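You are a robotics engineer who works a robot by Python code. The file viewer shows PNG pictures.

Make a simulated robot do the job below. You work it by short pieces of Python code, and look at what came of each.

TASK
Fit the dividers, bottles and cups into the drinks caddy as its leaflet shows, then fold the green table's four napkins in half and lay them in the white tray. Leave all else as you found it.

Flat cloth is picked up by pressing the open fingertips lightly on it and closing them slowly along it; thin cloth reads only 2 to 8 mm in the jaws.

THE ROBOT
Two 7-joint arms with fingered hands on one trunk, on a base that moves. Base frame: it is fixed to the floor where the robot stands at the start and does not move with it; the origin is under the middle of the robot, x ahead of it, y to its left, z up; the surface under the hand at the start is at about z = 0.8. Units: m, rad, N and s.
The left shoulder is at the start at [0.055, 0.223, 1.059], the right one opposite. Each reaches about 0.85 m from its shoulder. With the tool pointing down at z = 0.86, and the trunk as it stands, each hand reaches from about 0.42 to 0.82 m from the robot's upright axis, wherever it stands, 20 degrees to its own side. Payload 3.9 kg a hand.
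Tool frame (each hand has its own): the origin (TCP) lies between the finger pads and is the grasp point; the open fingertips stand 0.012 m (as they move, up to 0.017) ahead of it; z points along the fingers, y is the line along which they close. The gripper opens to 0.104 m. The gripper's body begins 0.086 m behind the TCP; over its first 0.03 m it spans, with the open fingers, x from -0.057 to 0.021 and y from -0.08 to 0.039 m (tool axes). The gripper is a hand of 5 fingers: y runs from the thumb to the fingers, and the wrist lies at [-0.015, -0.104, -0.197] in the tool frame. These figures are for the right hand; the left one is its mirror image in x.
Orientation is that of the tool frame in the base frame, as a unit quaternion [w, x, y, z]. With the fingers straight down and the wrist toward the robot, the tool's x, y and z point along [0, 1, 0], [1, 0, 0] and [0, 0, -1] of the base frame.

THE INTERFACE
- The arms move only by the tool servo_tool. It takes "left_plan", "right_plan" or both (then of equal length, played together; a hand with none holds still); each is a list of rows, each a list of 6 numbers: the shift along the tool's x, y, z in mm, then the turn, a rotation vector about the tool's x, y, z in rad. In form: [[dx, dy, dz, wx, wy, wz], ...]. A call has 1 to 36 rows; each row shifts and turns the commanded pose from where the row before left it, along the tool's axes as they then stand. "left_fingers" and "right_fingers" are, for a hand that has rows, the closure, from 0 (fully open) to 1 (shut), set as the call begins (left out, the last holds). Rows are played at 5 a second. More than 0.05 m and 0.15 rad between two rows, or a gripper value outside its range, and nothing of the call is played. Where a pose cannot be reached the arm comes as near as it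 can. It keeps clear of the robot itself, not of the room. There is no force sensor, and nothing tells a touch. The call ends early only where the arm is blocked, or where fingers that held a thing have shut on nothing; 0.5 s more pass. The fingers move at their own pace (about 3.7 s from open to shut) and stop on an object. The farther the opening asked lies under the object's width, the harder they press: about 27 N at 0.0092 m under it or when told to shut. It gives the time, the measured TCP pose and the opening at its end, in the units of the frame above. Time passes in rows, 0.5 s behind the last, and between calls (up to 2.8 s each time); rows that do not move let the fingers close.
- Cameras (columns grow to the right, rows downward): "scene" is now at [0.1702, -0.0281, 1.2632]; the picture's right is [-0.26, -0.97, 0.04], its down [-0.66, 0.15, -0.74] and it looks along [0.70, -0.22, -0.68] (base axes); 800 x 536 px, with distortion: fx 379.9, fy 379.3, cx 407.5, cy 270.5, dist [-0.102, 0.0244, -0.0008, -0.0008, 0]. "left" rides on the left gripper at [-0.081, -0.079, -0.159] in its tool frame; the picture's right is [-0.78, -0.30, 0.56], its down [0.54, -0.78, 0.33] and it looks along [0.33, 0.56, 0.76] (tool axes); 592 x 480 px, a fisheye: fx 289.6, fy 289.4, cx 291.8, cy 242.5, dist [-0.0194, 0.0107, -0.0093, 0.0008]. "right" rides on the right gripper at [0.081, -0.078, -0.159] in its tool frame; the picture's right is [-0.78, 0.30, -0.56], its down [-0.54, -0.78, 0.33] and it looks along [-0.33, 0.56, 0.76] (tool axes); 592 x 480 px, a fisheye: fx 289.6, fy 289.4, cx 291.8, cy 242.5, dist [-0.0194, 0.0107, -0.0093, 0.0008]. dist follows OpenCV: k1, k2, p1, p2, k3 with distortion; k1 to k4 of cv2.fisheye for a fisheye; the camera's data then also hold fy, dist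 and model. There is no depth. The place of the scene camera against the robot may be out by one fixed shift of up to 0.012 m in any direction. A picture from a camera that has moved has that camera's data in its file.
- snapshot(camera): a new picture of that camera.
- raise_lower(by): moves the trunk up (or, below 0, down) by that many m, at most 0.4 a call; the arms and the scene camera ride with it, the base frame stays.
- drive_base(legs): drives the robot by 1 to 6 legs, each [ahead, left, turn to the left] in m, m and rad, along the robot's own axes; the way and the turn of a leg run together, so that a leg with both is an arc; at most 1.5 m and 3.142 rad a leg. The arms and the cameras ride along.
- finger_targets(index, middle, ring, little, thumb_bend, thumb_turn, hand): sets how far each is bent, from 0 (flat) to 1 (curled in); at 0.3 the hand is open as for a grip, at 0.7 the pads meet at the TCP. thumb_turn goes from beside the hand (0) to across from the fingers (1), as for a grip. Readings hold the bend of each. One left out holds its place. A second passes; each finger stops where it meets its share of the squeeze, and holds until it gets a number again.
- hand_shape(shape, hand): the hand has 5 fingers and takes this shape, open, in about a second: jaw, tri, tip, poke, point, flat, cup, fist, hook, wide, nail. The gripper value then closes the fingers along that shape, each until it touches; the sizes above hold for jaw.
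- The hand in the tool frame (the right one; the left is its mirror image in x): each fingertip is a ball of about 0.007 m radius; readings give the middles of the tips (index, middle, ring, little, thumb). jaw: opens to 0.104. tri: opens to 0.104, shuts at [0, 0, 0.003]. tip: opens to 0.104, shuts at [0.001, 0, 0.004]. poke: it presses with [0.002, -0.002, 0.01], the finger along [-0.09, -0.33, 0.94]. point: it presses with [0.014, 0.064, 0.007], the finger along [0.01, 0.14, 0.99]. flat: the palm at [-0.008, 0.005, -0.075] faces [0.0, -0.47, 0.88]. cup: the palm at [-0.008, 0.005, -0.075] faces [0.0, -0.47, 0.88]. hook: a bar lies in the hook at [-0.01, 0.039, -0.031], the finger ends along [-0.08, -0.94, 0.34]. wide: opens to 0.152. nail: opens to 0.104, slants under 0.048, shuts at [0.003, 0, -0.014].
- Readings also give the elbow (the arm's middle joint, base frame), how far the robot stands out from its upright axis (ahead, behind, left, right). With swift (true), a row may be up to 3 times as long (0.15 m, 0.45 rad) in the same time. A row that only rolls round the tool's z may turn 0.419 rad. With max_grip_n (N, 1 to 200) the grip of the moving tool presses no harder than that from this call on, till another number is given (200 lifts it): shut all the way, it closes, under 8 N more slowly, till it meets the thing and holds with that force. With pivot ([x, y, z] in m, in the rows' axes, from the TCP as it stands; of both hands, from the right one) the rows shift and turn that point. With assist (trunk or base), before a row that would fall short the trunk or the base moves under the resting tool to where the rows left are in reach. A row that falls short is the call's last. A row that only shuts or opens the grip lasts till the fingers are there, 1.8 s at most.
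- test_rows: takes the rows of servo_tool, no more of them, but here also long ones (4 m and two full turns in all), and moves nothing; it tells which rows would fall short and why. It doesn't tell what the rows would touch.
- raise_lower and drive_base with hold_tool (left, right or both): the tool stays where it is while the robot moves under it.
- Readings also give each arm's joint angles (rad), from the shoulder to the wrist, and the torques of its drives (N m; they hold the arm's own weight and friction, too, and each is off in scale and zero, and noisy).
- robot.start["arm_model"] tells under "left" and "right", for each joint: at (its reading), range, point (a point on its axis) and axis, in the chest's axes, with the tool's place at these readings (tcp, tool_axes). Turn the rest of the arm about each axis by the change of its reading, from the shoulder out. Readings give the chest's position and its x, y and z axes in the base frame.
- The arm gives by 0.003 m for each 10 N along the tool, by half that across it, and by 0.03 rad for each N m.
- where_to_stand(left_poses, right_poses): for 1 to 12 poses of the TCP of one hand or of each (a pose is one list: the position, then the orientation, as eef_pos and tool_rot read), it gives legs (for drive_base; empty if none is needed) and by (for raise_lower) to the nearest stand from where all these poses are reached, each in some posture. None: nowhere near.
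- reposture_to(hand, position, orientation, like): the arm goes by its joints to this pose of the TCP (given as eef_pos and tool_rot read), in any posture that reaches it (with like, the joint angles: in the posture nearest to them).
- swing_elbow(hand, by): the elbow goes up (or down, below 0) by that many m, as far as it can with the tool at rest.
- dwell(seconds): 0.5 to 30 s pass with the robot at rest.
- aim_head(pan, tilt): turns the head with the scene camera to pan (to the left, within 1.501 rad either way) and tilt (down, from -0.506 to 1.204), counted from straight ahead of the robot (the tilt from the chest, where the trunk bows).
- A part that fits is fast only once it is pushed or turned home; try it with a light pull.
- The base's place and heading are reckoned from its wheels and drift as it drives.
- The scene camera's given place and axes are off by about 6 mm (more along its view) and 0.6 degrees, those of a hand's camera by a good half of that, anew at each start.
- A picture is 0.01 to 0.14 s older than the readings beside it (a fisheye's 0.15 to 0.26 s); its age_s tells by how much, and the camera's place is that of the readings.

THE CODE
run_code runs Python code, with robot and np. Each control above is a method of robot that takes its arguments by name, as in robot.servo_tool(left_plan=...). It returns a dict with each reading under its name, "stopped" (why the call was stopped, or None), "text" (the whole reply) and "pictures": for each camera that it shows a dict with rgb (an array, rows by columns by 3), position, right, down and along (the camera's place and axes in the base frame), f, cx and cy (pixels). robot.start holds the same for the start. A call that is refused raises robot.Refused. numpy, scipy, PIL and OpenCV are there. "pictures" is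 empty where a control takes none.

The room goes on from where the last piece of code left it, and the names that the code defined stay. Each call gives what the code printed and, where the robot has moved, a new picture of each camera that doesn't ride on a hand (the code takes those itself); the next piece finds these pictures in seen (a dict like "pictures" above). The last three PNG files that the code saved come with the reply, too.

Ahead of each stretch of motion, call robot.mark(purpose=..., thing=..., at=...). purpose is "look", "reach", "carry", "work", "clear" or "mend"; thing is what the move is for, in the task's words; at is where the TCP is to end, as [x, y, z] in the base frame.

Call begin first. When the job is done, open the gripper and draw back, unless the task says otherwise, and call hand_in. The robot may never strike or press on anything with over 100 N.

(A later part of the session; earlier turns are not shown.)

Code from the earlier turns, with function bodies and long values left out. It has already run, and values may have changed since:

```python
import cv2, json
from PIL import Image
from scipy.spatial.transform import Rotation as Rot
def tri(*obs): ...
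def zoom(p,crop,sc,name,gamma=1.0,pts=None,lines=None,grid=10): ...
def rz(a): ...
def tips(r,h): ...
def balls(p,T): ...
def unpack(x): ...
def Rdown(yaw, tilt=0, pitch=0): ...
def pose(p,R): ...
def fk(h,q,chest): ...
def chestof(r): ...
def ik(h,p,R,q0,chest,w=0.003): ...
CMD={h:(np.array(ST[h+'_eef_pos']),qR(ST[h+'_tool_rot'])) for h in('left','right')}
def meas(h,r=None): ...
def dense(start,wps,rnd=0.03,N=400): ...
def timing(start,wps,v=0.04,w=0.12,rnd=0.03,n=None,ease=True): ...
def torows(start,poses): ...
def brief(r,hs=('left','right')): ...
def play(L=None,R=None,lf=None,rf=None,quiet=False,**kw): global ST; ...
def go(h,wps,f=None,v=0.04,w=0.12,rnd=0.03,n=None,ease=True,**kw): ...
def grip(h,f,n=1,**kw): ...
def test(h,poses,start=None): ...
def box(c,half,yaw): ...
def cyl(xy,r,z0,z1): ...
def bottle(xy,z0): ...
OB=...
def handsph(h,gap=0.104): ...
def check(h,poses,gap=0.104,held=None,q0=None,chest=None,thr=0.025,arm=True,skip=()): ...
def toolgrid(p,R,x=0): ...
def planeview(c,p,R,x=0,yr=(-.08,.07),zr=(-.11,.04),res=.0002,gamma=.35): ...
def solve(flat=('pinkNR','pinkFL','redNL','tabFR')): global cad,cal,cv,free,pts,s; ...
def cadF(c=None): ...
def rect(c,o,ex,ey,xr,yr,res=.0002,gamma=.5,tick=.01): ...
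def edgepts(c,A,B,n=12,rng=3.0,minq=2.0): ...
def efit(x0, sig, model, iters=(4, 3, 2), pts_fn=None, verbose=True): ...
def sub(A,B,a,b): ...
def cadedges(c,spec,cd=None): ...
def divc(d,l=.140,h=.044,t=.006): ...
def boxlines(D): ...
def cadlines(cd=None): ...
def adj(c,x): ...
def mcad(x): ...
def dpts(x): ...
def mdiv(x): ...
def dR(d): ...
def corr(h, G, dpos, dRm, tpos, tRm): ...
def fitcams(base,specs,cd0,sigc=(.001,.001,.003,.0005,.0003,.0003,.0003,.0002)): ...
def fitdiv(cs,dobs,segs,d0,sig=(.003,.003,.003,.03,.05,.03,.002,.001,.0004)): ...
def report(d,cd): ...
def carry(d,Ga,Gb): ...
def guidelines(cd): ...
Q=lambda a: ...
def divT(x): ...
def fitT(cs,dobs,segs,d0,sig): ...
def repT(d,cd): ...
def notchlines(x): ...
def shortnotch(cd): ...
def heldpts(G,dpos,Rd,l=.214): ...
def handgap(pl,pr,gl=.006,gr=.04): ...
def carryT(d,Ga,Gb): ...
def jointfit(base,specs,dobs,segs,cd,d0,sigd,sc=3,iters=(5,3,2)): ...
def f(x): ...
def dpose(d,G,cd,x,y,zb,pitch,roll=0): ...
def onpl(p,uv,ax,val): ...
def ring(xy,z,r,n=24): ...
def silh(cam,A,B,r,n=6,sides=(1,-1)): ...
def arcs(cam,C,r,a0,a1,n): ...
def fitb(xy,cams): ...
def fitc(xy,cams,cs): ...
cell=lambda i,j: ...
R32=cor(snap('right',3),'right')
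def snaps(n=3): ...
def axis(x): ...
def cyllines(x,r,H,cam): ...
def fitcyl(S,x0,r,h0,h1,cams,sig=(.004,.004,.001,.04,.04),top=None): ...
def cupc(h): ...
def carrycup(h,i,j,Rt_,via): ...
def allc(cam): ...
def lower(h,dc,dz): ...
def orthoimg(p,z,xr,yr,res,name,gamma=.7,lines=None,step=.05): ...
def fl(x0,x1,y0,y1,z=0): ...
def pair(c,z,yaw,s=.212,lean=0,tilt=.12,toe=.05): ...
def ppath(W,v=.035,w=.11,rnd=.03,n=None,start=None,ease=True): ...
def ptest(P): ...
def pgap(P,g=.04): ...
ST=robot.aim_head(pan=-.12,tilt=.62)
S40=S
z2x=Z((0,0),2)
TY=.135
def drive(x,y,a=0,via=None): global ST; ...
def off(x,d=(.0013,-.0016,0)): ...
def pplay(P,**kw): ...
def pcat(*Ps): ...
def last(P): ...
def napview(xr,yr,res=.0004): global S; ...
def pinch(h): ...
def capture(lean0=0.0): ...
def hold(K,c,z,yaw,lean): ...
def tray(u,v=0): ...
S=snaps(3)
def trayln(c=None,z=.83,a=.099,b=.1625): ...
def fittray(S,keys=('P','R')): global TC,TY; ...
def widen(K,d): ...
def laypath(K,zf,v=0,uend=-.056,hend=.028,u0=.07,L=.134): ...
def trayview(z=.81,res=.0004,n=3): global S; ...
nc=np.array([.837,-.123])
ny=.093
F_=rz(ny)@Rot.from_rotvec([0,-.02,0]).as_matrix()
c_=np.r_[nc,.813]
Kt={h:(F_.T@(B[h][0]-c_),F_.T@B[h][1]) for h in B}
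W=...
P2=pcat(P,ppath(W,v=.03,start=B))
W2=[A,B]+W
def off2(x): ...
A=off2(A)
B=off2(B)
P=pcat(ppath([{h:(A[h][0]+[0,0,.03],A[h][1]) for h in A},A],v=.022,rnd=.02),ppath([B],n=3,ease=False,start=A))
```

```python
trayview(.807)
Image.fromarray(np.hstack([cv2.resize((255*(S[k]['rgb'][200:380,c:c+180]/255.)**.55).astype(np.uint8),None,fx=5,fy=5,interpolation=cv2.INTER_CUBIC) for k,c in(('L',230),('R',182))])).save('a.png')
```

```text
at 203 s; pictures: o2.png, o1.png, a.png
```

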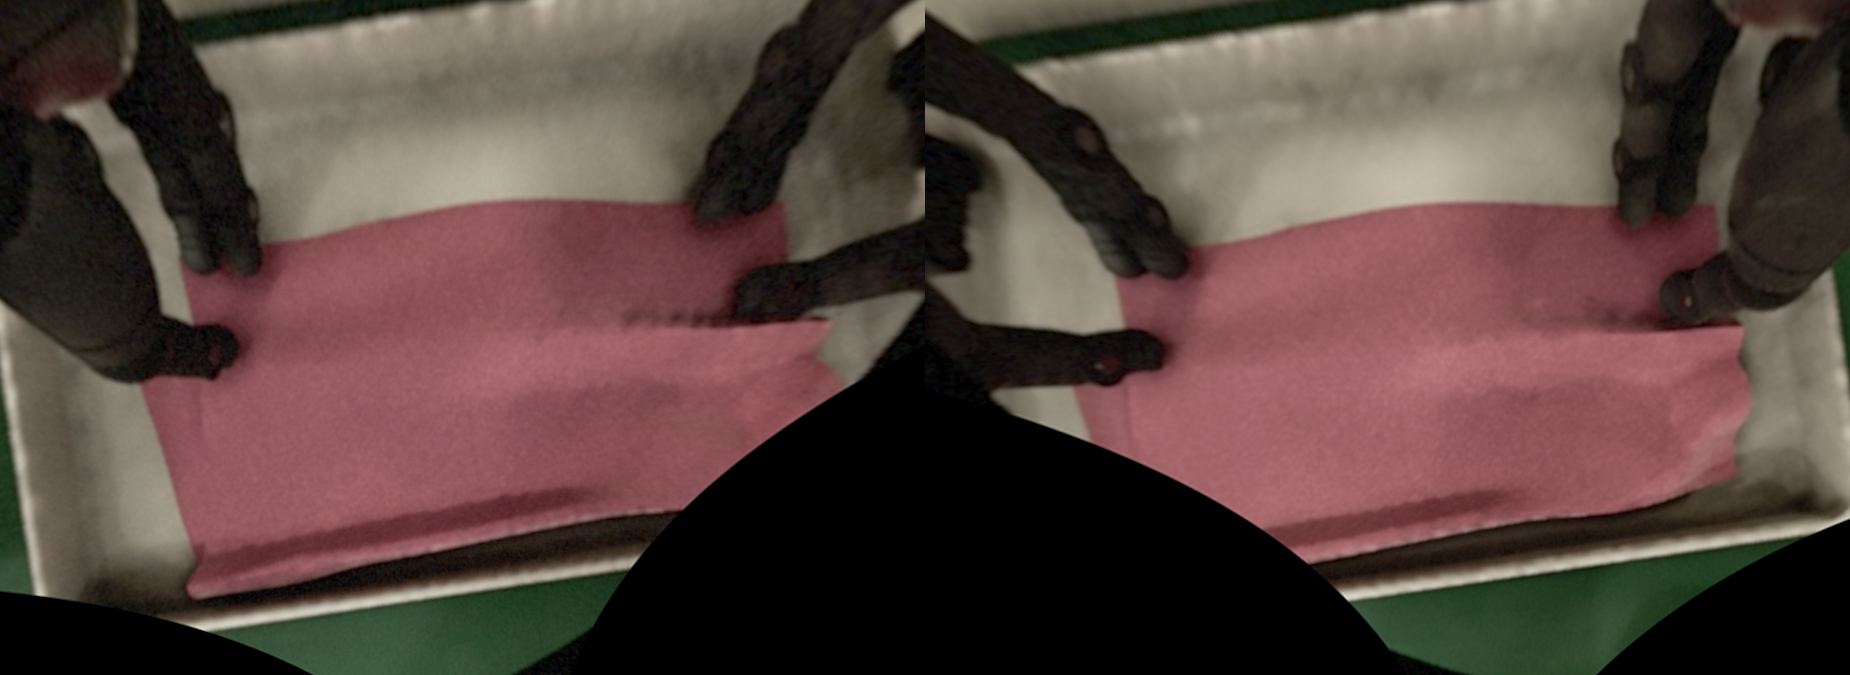

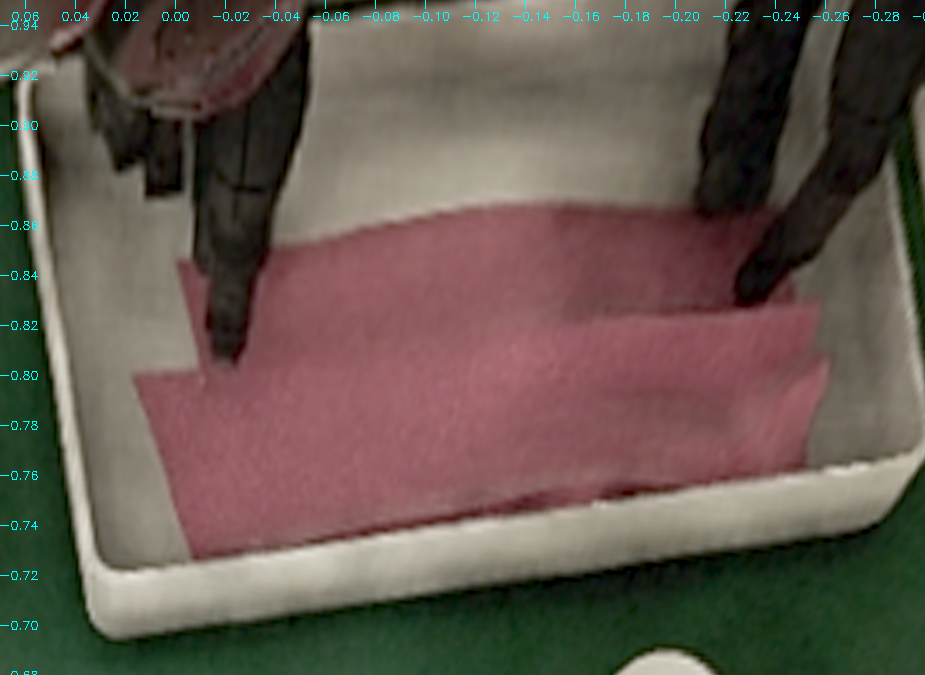

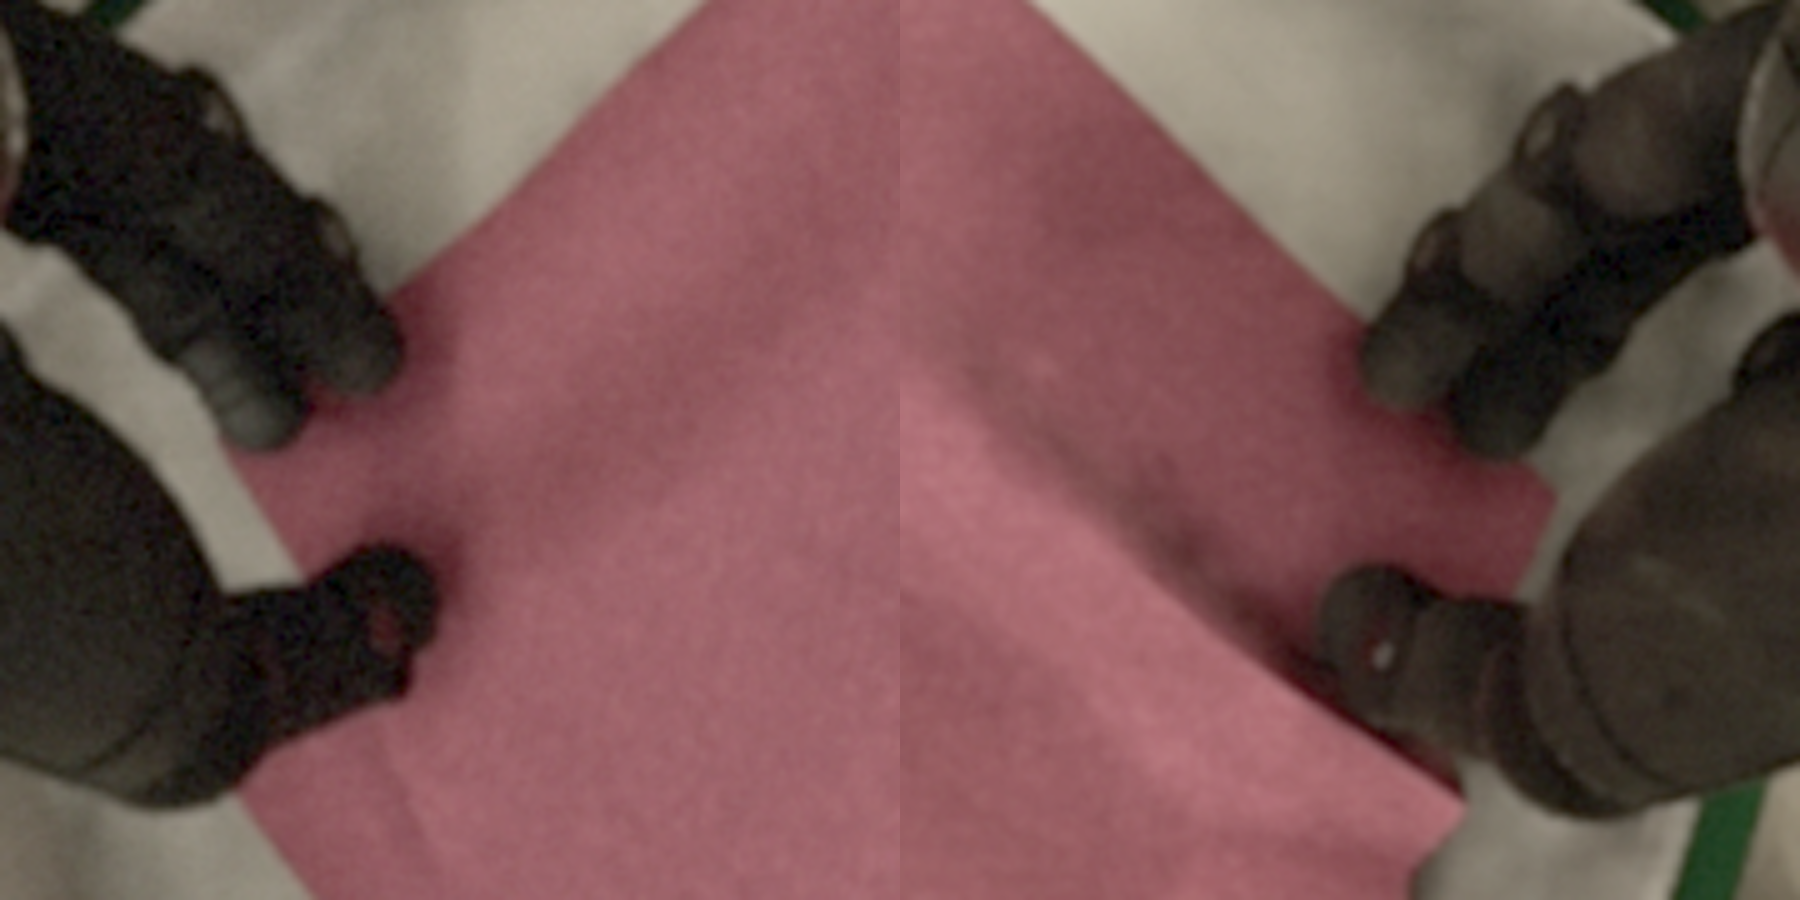

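```python
B={'left':(CMD['left'][0]+[0,0,-.0007],CMD['left'][1]),'right':(CMD['right'][0]+[-.002,0,-.0014],CMD['right'][1])}
pplay({h:[B[h]] for h in B},quiet=True)
pplay({h:[CMD[h]] for h in CMD},lf=1.0,rf=1.0,max_grip_n=12)
for h in('left','right'): print(np.round(tips(ST,h)[[0,1,4]],4).tolist(),ST[h+'_fingertips'])
```

```text
left pos [ 0.8277 -0.0204  0.816 ] err mm [-1.8  4.3  2.7] rot err [0.003 0.004 0.002] gap 0.0 elbow [0.529, 0.237, 1.079] 
   q [1.813, -0.017, -1.918, 0.981, 1.246, -0.941, 1.182] tq [18.21, 0.51, 2.69, -0.63, -0.47, 0.14, -0.12]
right pos [ 0.8464 -0.2242  0.8168] err mm [-0.1  3.4  4.2] rot err [-0.006 -0.001  0.003] gap 0.0 elbow [0.478, -0.365, 1.122] 
   q [-1.129, 2.517, 0.853, 1.189, 1.885, -0.517, 0.283] tq [17.73, 1.7, 4.8, -2.49, -0.2, 0.56, 0.04]
[[0.8289, -0.0307, 0.8134], [0.8285, -0.013, 0.8123], [0.8246, -0.022, 0.8134]] [[-0.0101, 0.0015, 0.0032], [0.0076, 0.0005, 0.0033], [0.024, -0.0069, -0.0635], [0.0356, -0.0077, -0.0675], [-0.0016, -0.0031, 0.0027]]
[[0.8428, -0.2149, 0.8142], [0.8477, -0.2324, 0.8138], [0.8422, -0.2241, 0.8132]] [[0.0097, -0.0015, 0.0031], [-0.0084, -0.0006, 0.0026], [-0.0252, -0.0072, -0.0605], [-0.0353, -0.0081, -0.0671], [0.0008, -0.0041, 0.0036]]
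at 206 s; pictures: scene
```

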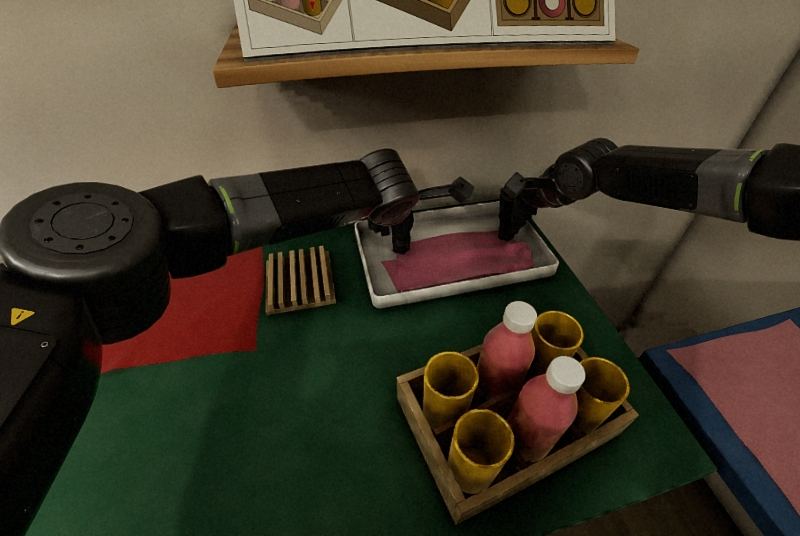

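```python
def closeups():
    Image.fromarray(np.hstack([cv2.resize((255*(S[k]['rgb'][200:380,c:c+180]/255.)**.55).astype(np.uint8),None,fx=5,fy=5,interpolation=cv2.INTER_CUBIC) for k,c in(('L',230),('R',182))])).save('a.png')
trayview(.807); closeups()
```

```text
at 206 s; pictures: o2.png, o1.png, a.png
```

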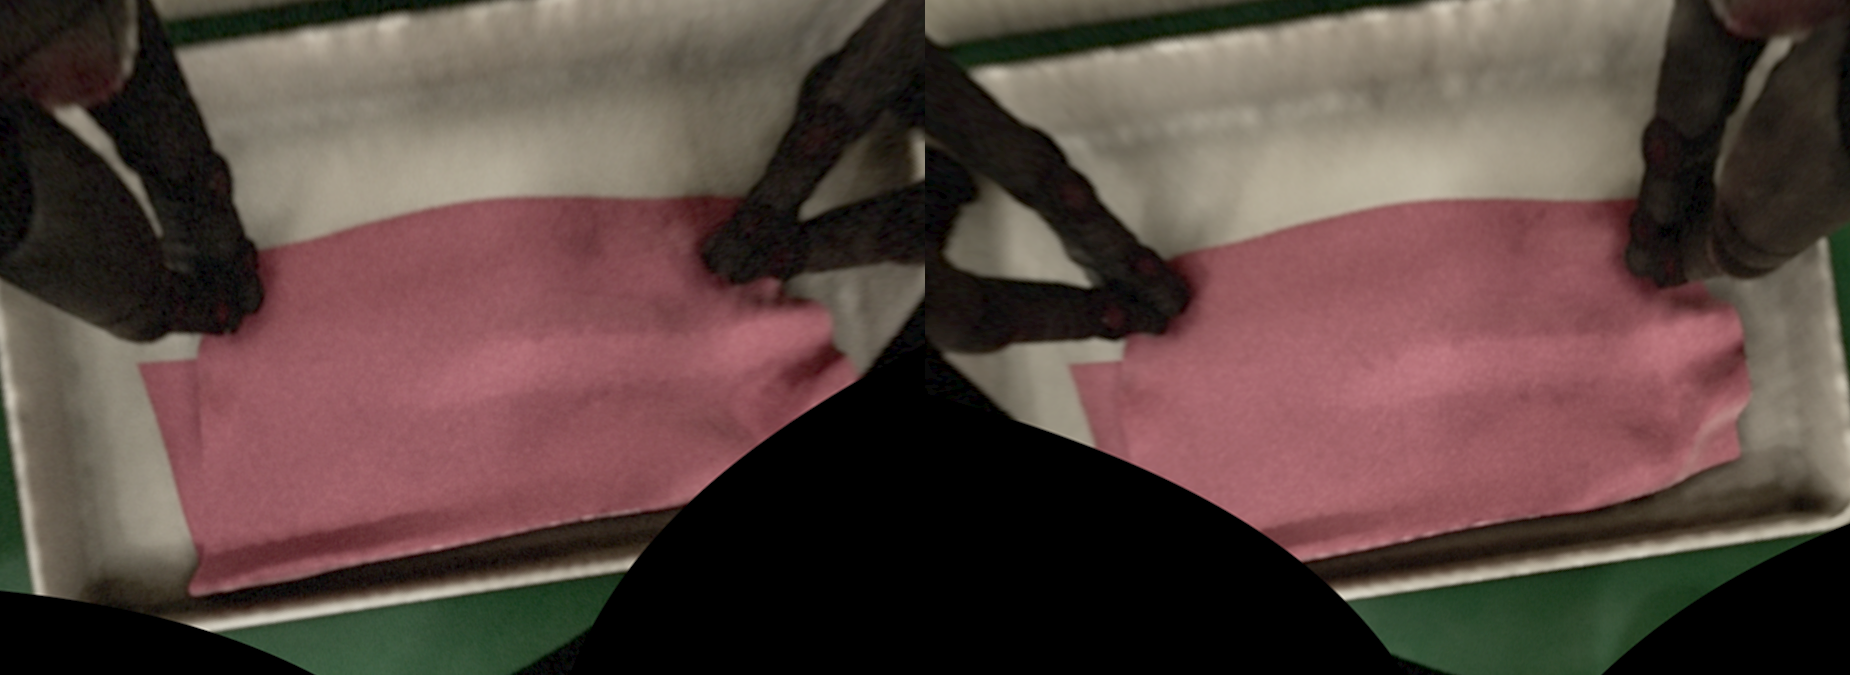

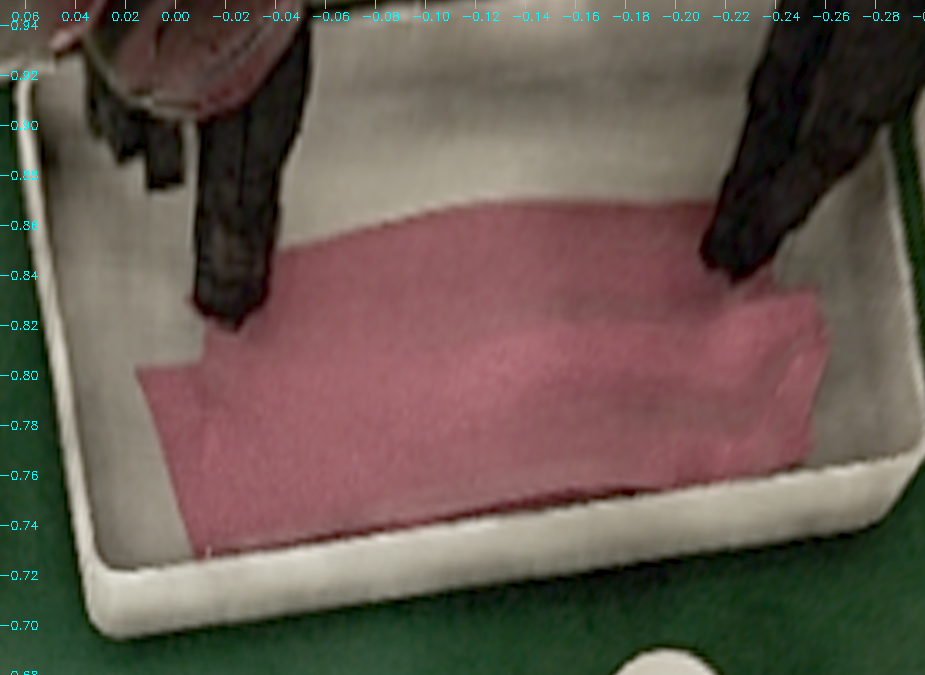

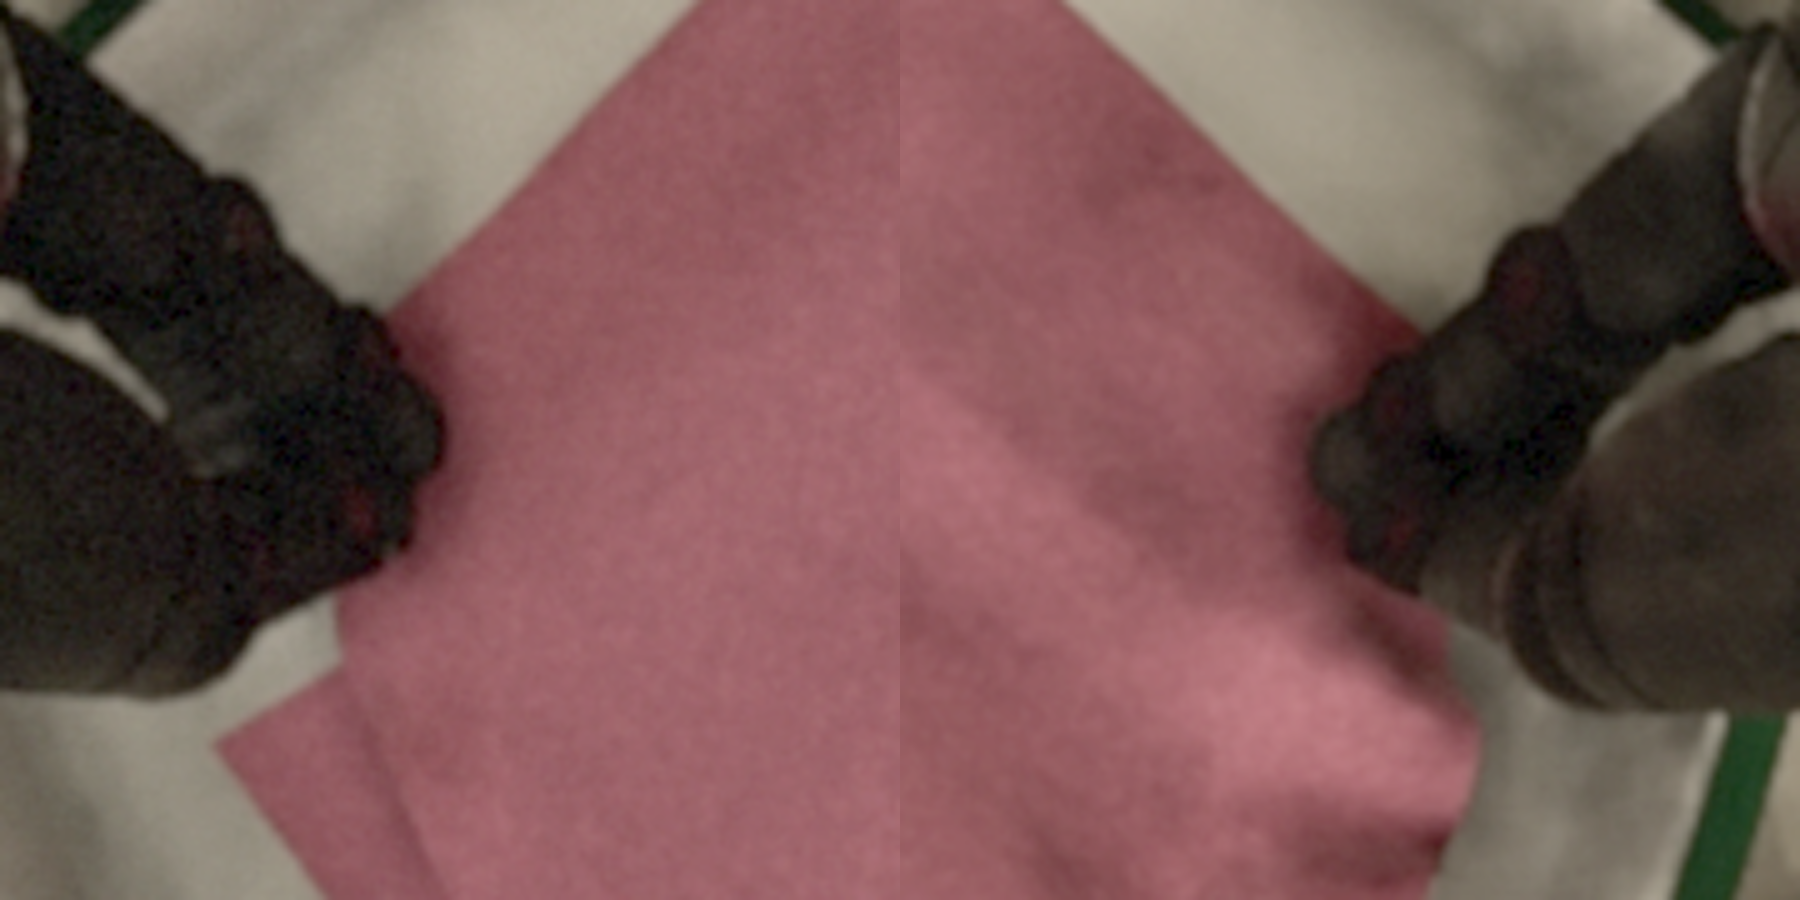

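```python
B={'left':(CMD['left'][0]+[-.0065,-.001,-.0003],CMD['left'][1]),'right':(CMD['right'][0]+[-.002,0,0],CMD['right'][1])}
robot.mark(purpose='mend',thing='pink napkin',at=[float(x) for x in B['left'][0]])
pplay({h:[(CMD[h][0]+[0,0,.012],CMD[h][1])] for h in B},quiet=True)
pplay({h:[(B[h][0]+[0,0,z],B[h][1]) for z in(.016,.018,.018,.018,.018,.014,.007,.002,0)] for h in B},lf=.65,rf=.65)
for h in('left','right'): print(np.round(tips(ST,h)[[0,1,4]],4).tolist(),ST[h+'_fingertips'])
```

```text
left pos [ 0.8209 -0.0216  0.817 ] err mm [-2.1  4.1  4. ] rot err [0.003 0.004 0.002] gap 0.0357 elbow [0.53, 0.241, 1.08] 
   q [1.815, -0.003, -1.908, 1.023, 1.223, -0.956, 1.21] tq [17.93, 0.39, 2.36, -1.73, -0.56, -0.01, -0.26]
right pos [ 0.8446 -0.224   0.8174] err mm [0.1 3.6 4.8] rot err [-0.005 -0.004  0.003] gap 0.0361 elbow [0.477, -0.366, 1.124] 
   q [-1.124, 2.513, 0.848, 1.199, 1.878, -0.513, 0.295] tq [17.01, 1.52, 5.54, -2.91, -0.13, 0.54, -0.05]
[[0.8452, -0.0322, 0.8139], [0.8468, -0.0145, 0.8131], [0.7947, -0.0213, 0.8137]] [[-0.0095, 0.0246, 0.0039], [0.0082, 0.0256, 0.0037], [0.0255, -0.0064, -0.0565], [0.037, -0.0079, -0.0623], [-0.0005, -0.0262, 0.003]]
[[0.8669, -0.2086, 0.8145], [0.872, -0.2268, 0.8135], [0.819, -0.2297, 0.8134]] [[0.0098, 0.0251, 0.0039], [-0.0091, 0.026, 0.0039], [-0.0241, -0.0073, -0.0568], [-0.0356, -0.0079, -0.0618], [0.0, -0.0263, 0.0035]]
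at 209 s; pictures: scene
```

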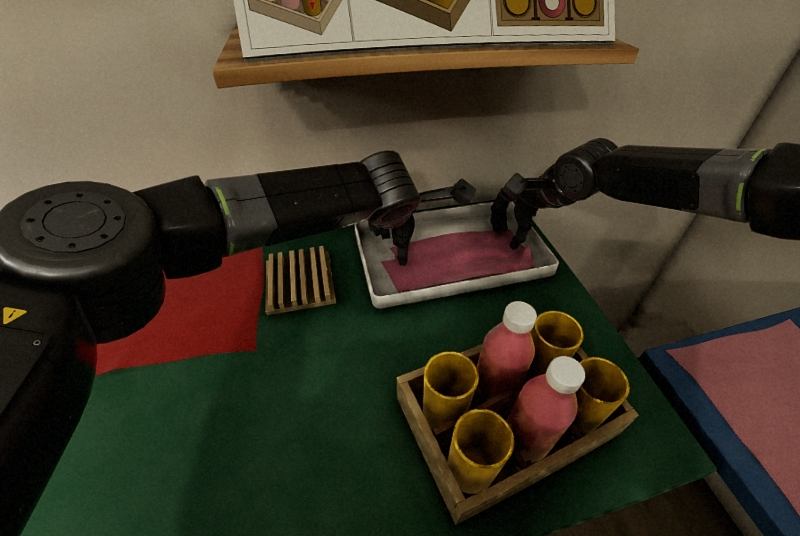

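```python
trayview(.807); closeups()
```

```text
at 209 s; pictures: o2.png, o1.png, a.png
```

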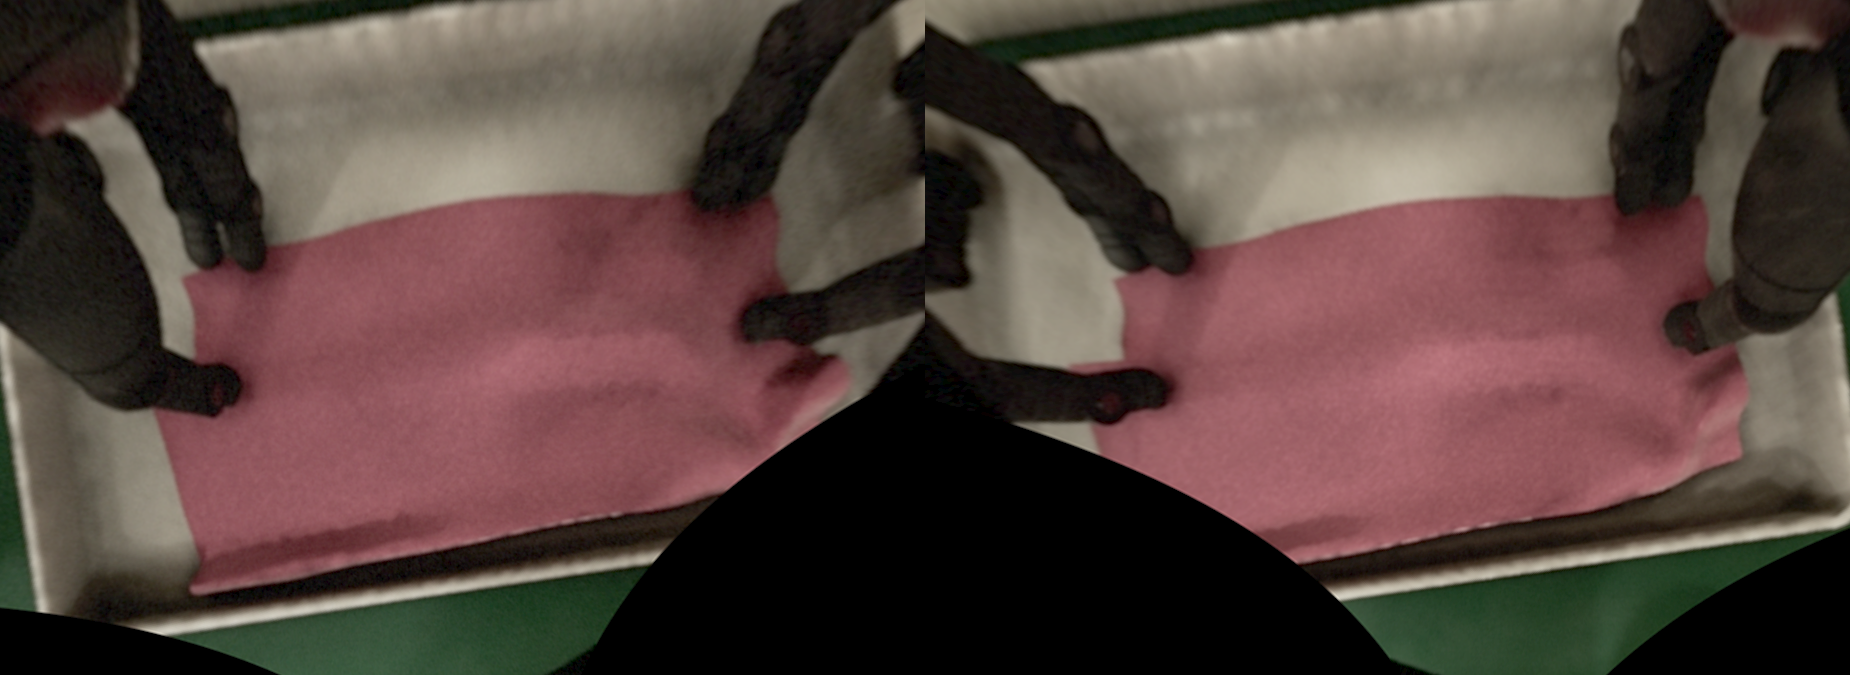

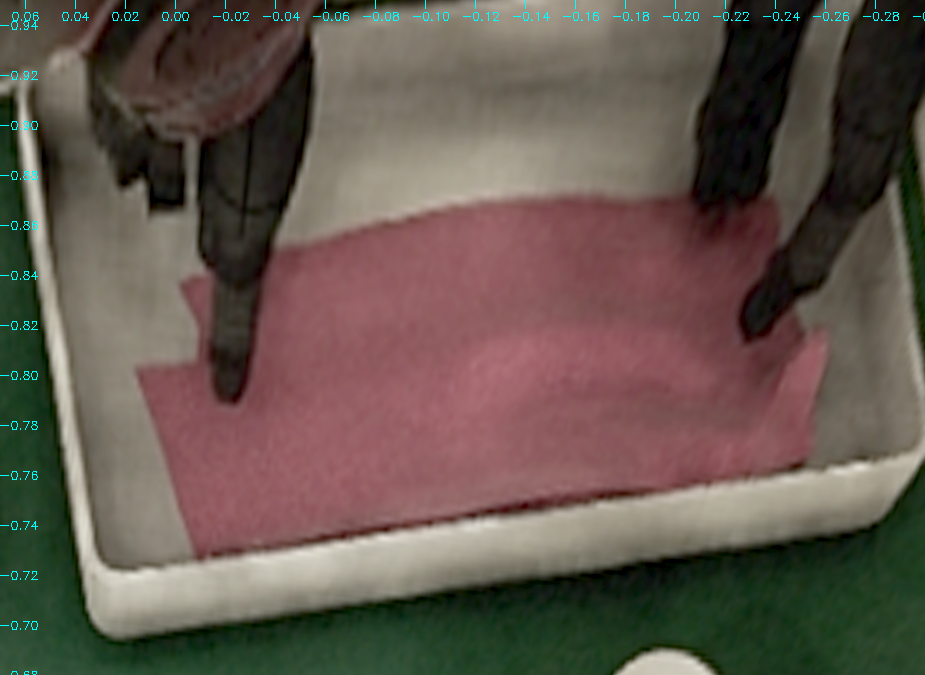

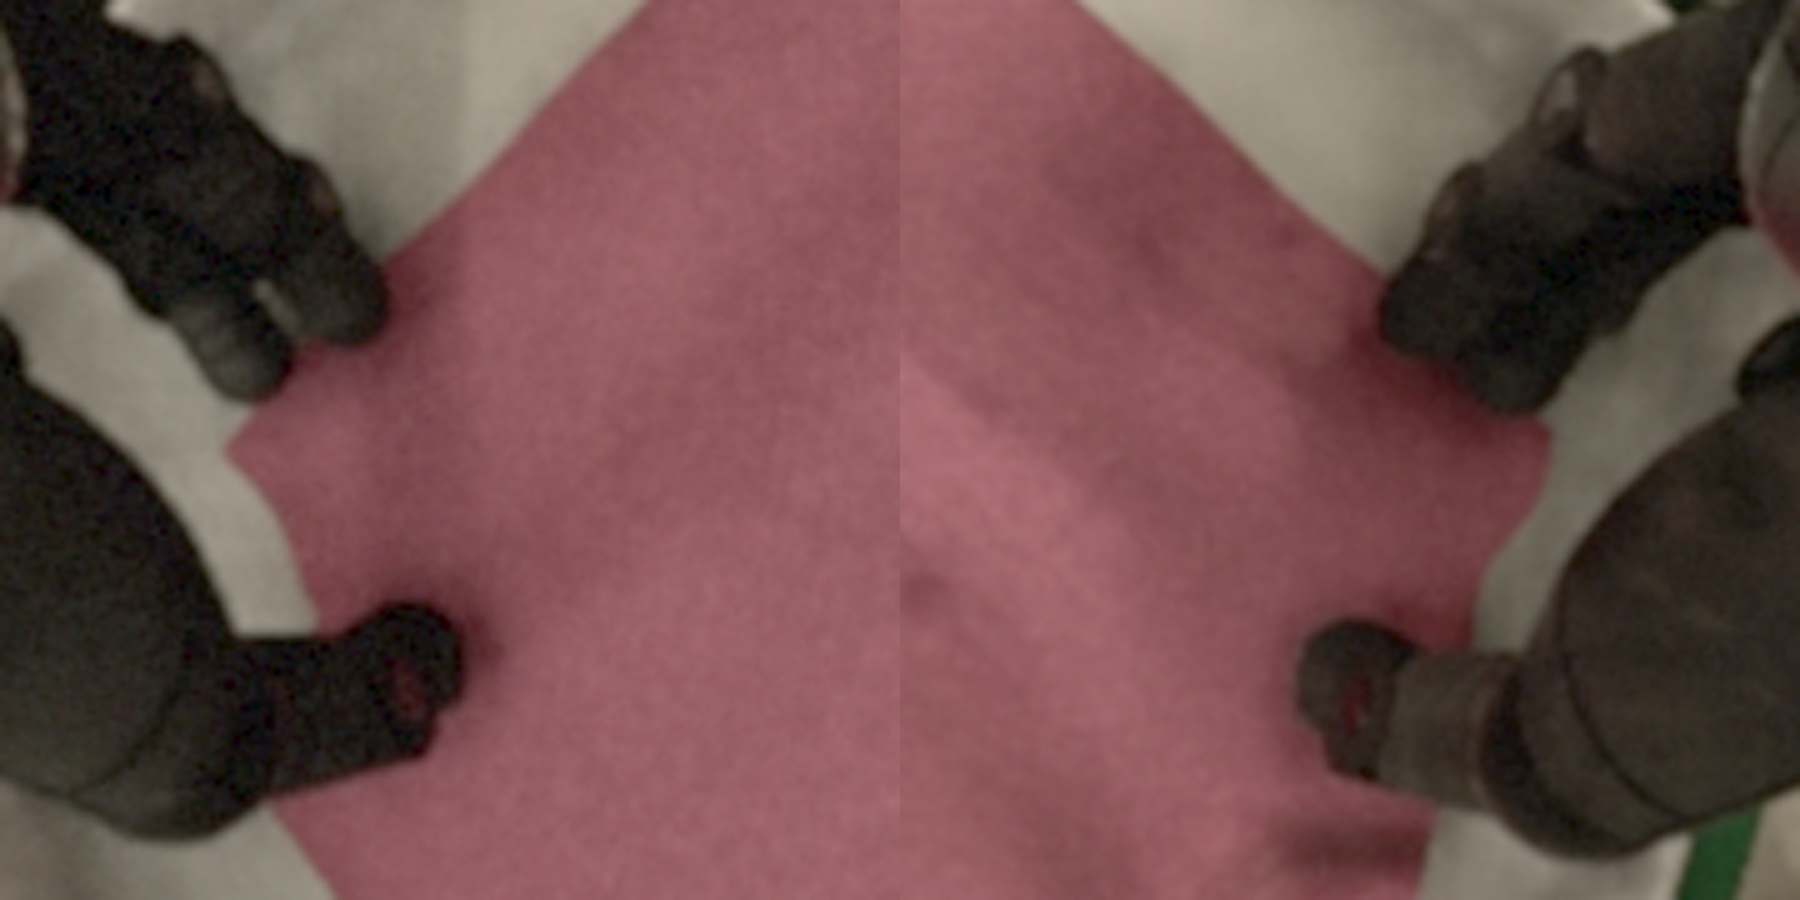

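```python
B={'left':(CMD['left'][0]+[0,0,.0008],CMD['left'][1]),'right':CMD['right']}
pplay({h:[B[h]]*3 for h in B},lf=1.0,rf=1.0,max_grip_n=7)
for h in('left','right'): print(np.round(tips(ST,h)[[0,1,4]],4).tolist(),ST[h+'_fingertips'])
```

```text
left pos [ 0.8213 -0.0219  0.8176] err mm [-1.7  3.8  3.8] rot err [0.002 0.002 0.001] gap 0.0 elbow [0.53, 0.241, 1.08] 
   q [1.815, -0.005, -1.908, 1.021, 1.222, -0.956, 1.21] tq [17.85, 1.2, 2.15, -0.74, -0.47, -0.09, -0.19]
right pos [ 0.8449 -0.2241  0.8178] err mm [0.4 3.5 5.2] rot err [-0.005 -0.004  0.003] gap 0.0 elbow [0.477, -0.366, 1.124] 
   q [-1.124, 2.513, 0.85, 1.197, 1.878, -0.513, 0.293] tq [16.25, 1.65, 4.49, -2.23, -0.16, 0.34, 0.01]
[[0.8214, -0.0317, 0.8147], [0.8254, -0.0142, 0.812], [0.8115, -0.0204, 0.8133]] [[-0.0096, 0.0004, 0.0035], [0.0081, 0.0037, 0.0052], [0.0237, -0.0072, -0.0632], [0.0359, -0.0085, -0.0689], [0.0014, -0.0099, 0.0041]]
[[0.8453, -0.2147, 0.8137], [0.8484, -0.2315, 0.8122], [0.835, -0.226, 0.8137]] [[0.0089, 0.0024, 0.0046], [-0.0083, 0.0016, 0.0052], [-0.0245, -0.0067, -0.0637], [-0.0367, -0.0072, -0.068], [0.0002, -0.0101, 0.0039]]
at 212 s; pictures: scene
```

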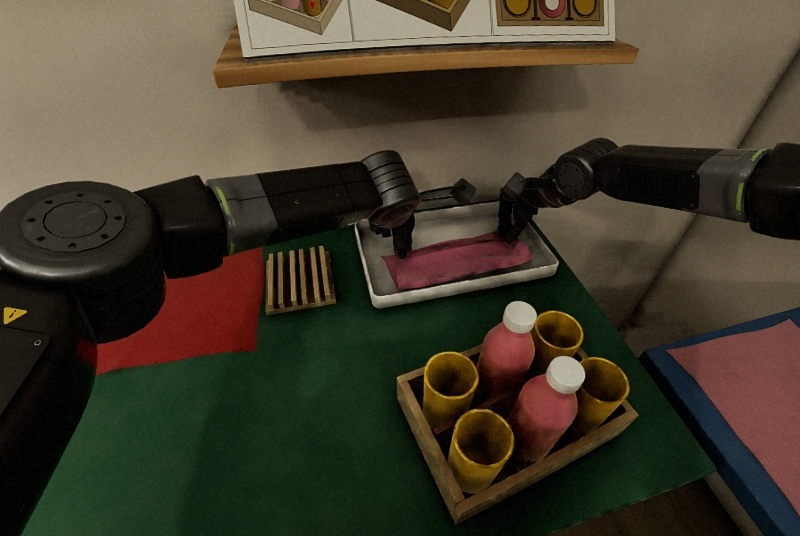

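```python
trayview(.807); closeups()
```

```text
at 212 s; pictures: o2.png, o1.png, a.png
```

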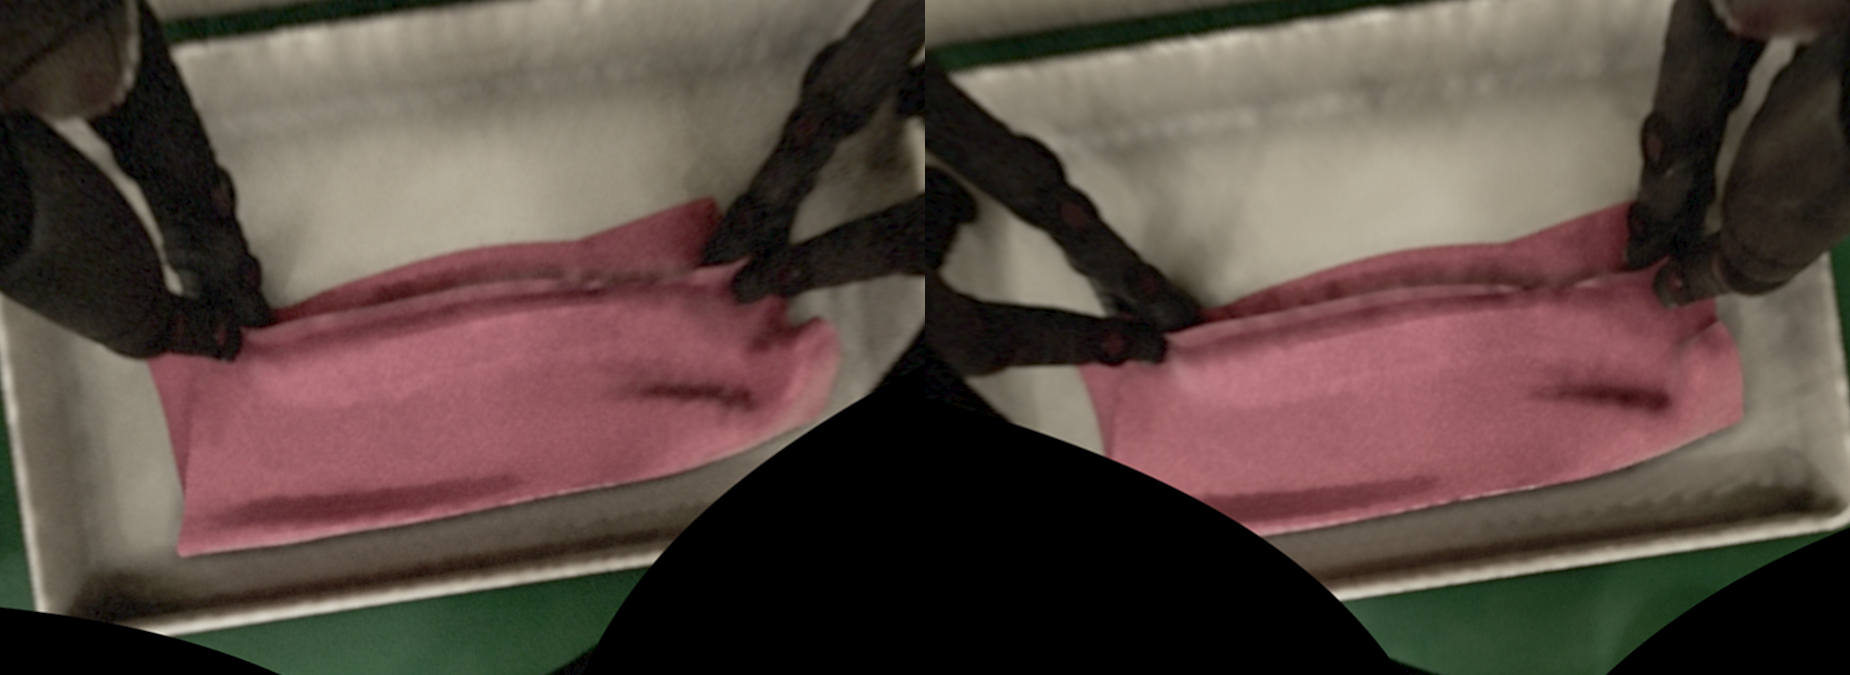

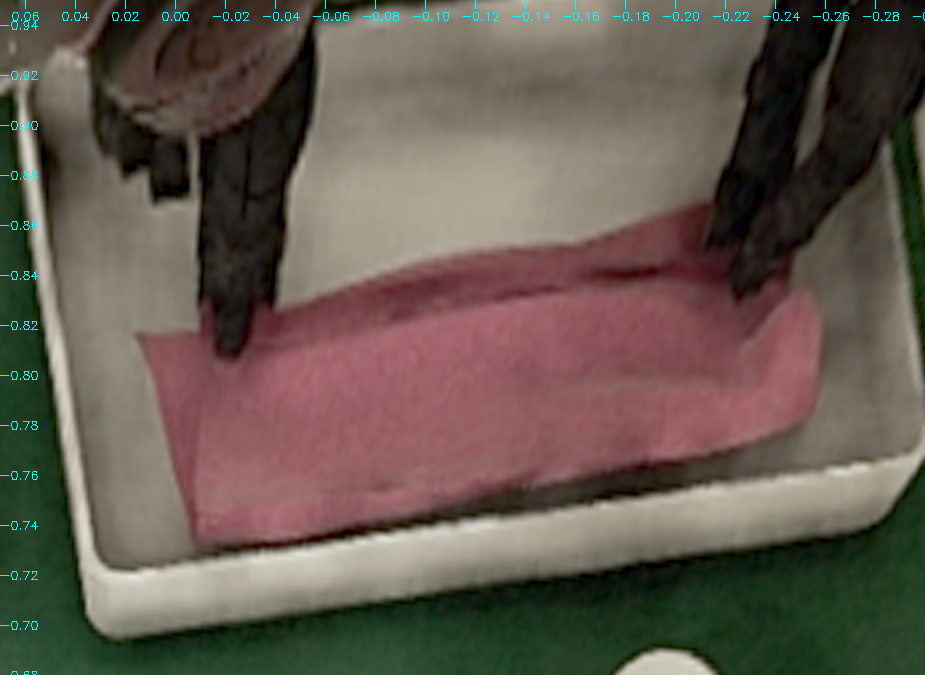

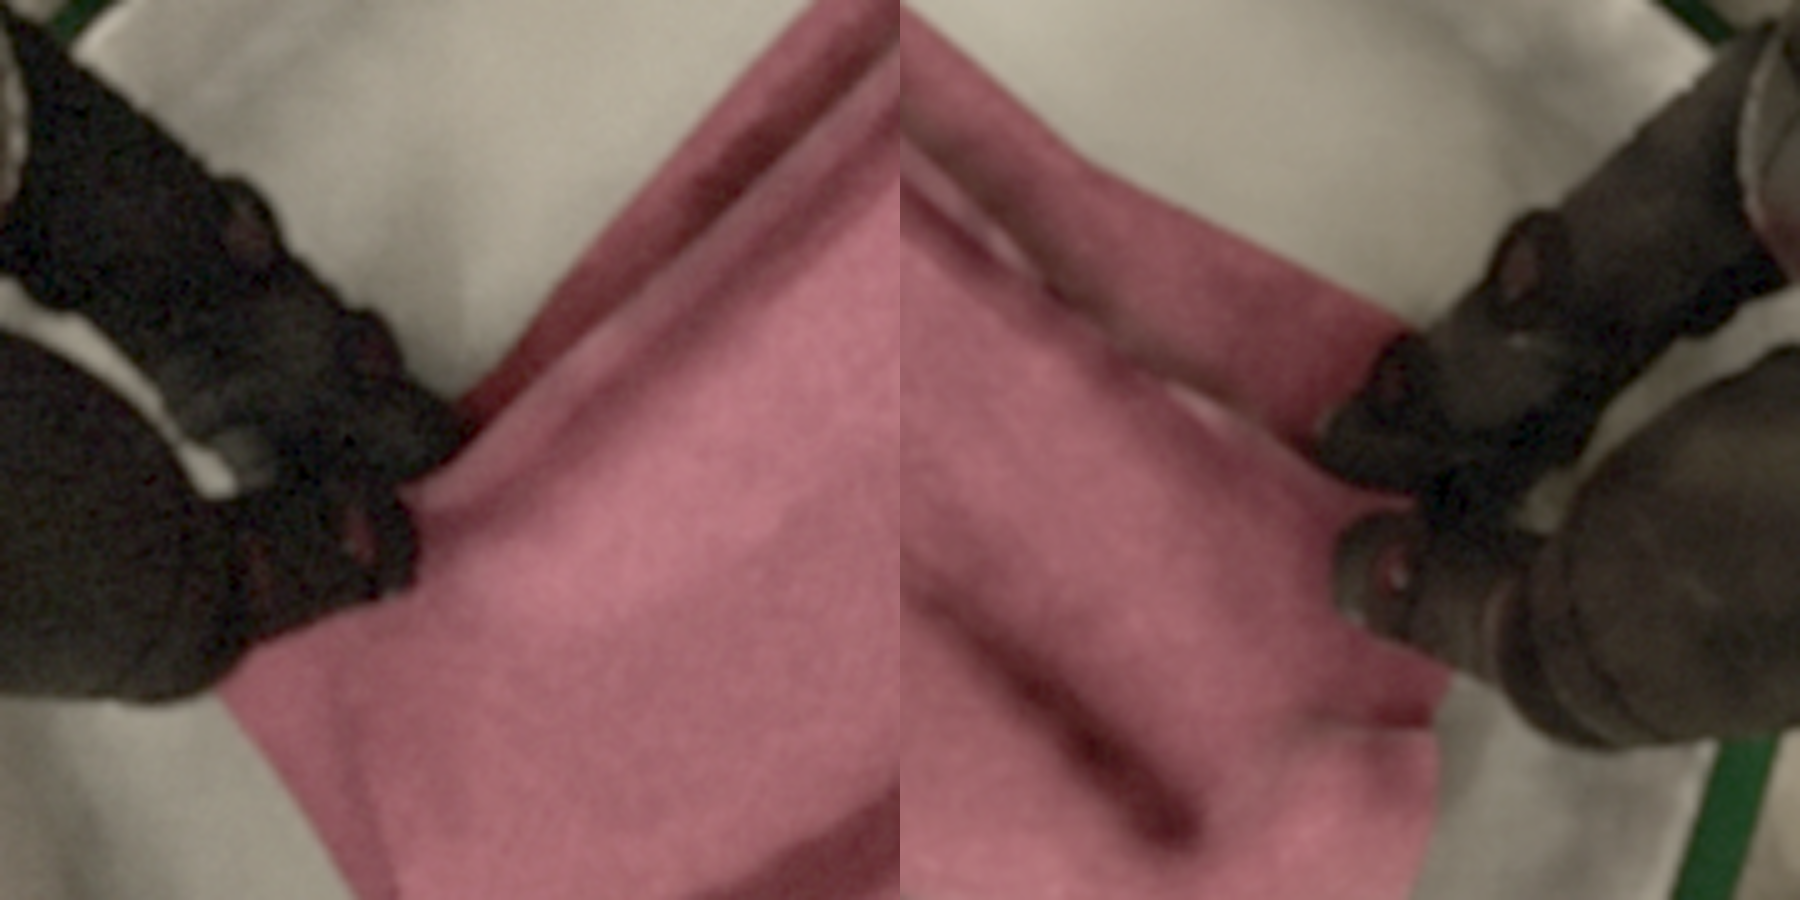

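```python
X,e=tri((R32,np.array(z2x(1010,328))),(S40['R'],np.array(z2x(866,165)))); print('bracket low',X,e)
X,e=tri((R32,np.array(z2x(1105,312))),(S40['R'],np.array(z2x(915,165)))); print('bracket front',X,e)
K,c0,y0=capture(.015)
Kw=widen(K,.004)
W=[hold(K,c0[:2],c0[2]+.04,y0,.08),hold(Kw,tray(.02),.93,TY,.5),hold(Kw,tray(.03),1.0,TY,.85),hold(Kw,tray(.035),1.042,TY,1.0)]
P=pcat({h:[(CMD[h][0]+[0,0,z],CMD[h][1]) for z in(.005,.013)] for h in CMD})
P=pcat(P,ppath(W,v=.022,w=.09,start=last(P)))
check('left',P['left'],gap=.005,thr=.05,skip=('table','tray'));check('right',P['right'],gap=.005,thr=.05,skip=('table','tray'));print(len(P['left']),pgap(P,.005),ptest(P)[:400])
```

```text
bracket low [ 1.0041 -0.2438  1.0822] [array([-1.4, -0.4]), array([ 1. , -0.1])]
bracket front [ 0.8871 -0.2524  1.1385] [array([-6.9, -4. ]), array([5.4, 1. ])]
pinch centre [ 0.8292 -0.1231  0.8133] yaw 0.115 sep 0.2042
left 16 rows; close: {('shelf', 'palm'): (0.0189, 15), ('shelf', 'fing'): (0.0221, 15), ('shelf2', 'palm'): (0.0199, 15), ('shelf2', 'fing'): (0.0231, 15), ('shelf', 'wrist'): (0.0487, 15), ('shelf2', 'wrist'): (0.0499, 15)} ik err 0.0000 q [ 2.13  0.06 -2.06  1.51  0.28 -1.3   1.91] elbow [0.5088 0.2631 1.1783]
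right 16 rows; close: {('brR', 'fing'): (0.0268, 15), ('shelf', 'palm'): (0.0226, 15), ('shelf', 'fing'): (0.026, 15), ('shelf2', 'palm'): (0.0236, 15), ('shelf2', 'fing'): (0.027, 15), ('shelf', 'wrist'): (0.0475, 15), ('shelf2', 'wrist'): (0.0494, 15)} ik err 0.0001 q [-1.13  2.17  1.2   1.65 -0.34 -0.45  2.02] elbow [ 0.4059 -0.4476  1.1065]
16 0.0215 every row is in reach
left fingertips at the last pose, as now bent (base frame): [[0.841, -0.015, 1.046], [0.843, 0.003, 1.049], [0.78, 0.015, 1.08], [0.775, 0.027, 1.084], [0.835, -0.003, 1.038]]
right fingertips at the last pose, as now bent (base frame): [[0.869, -0.199, 1.047], [0.874, -0.215, 1.048], [0.817, -0.245, 1.078], [0.816, -0.258, 1.082], [0.865, -0.21, 1.037]]
at 212 s; pictures: scene
```

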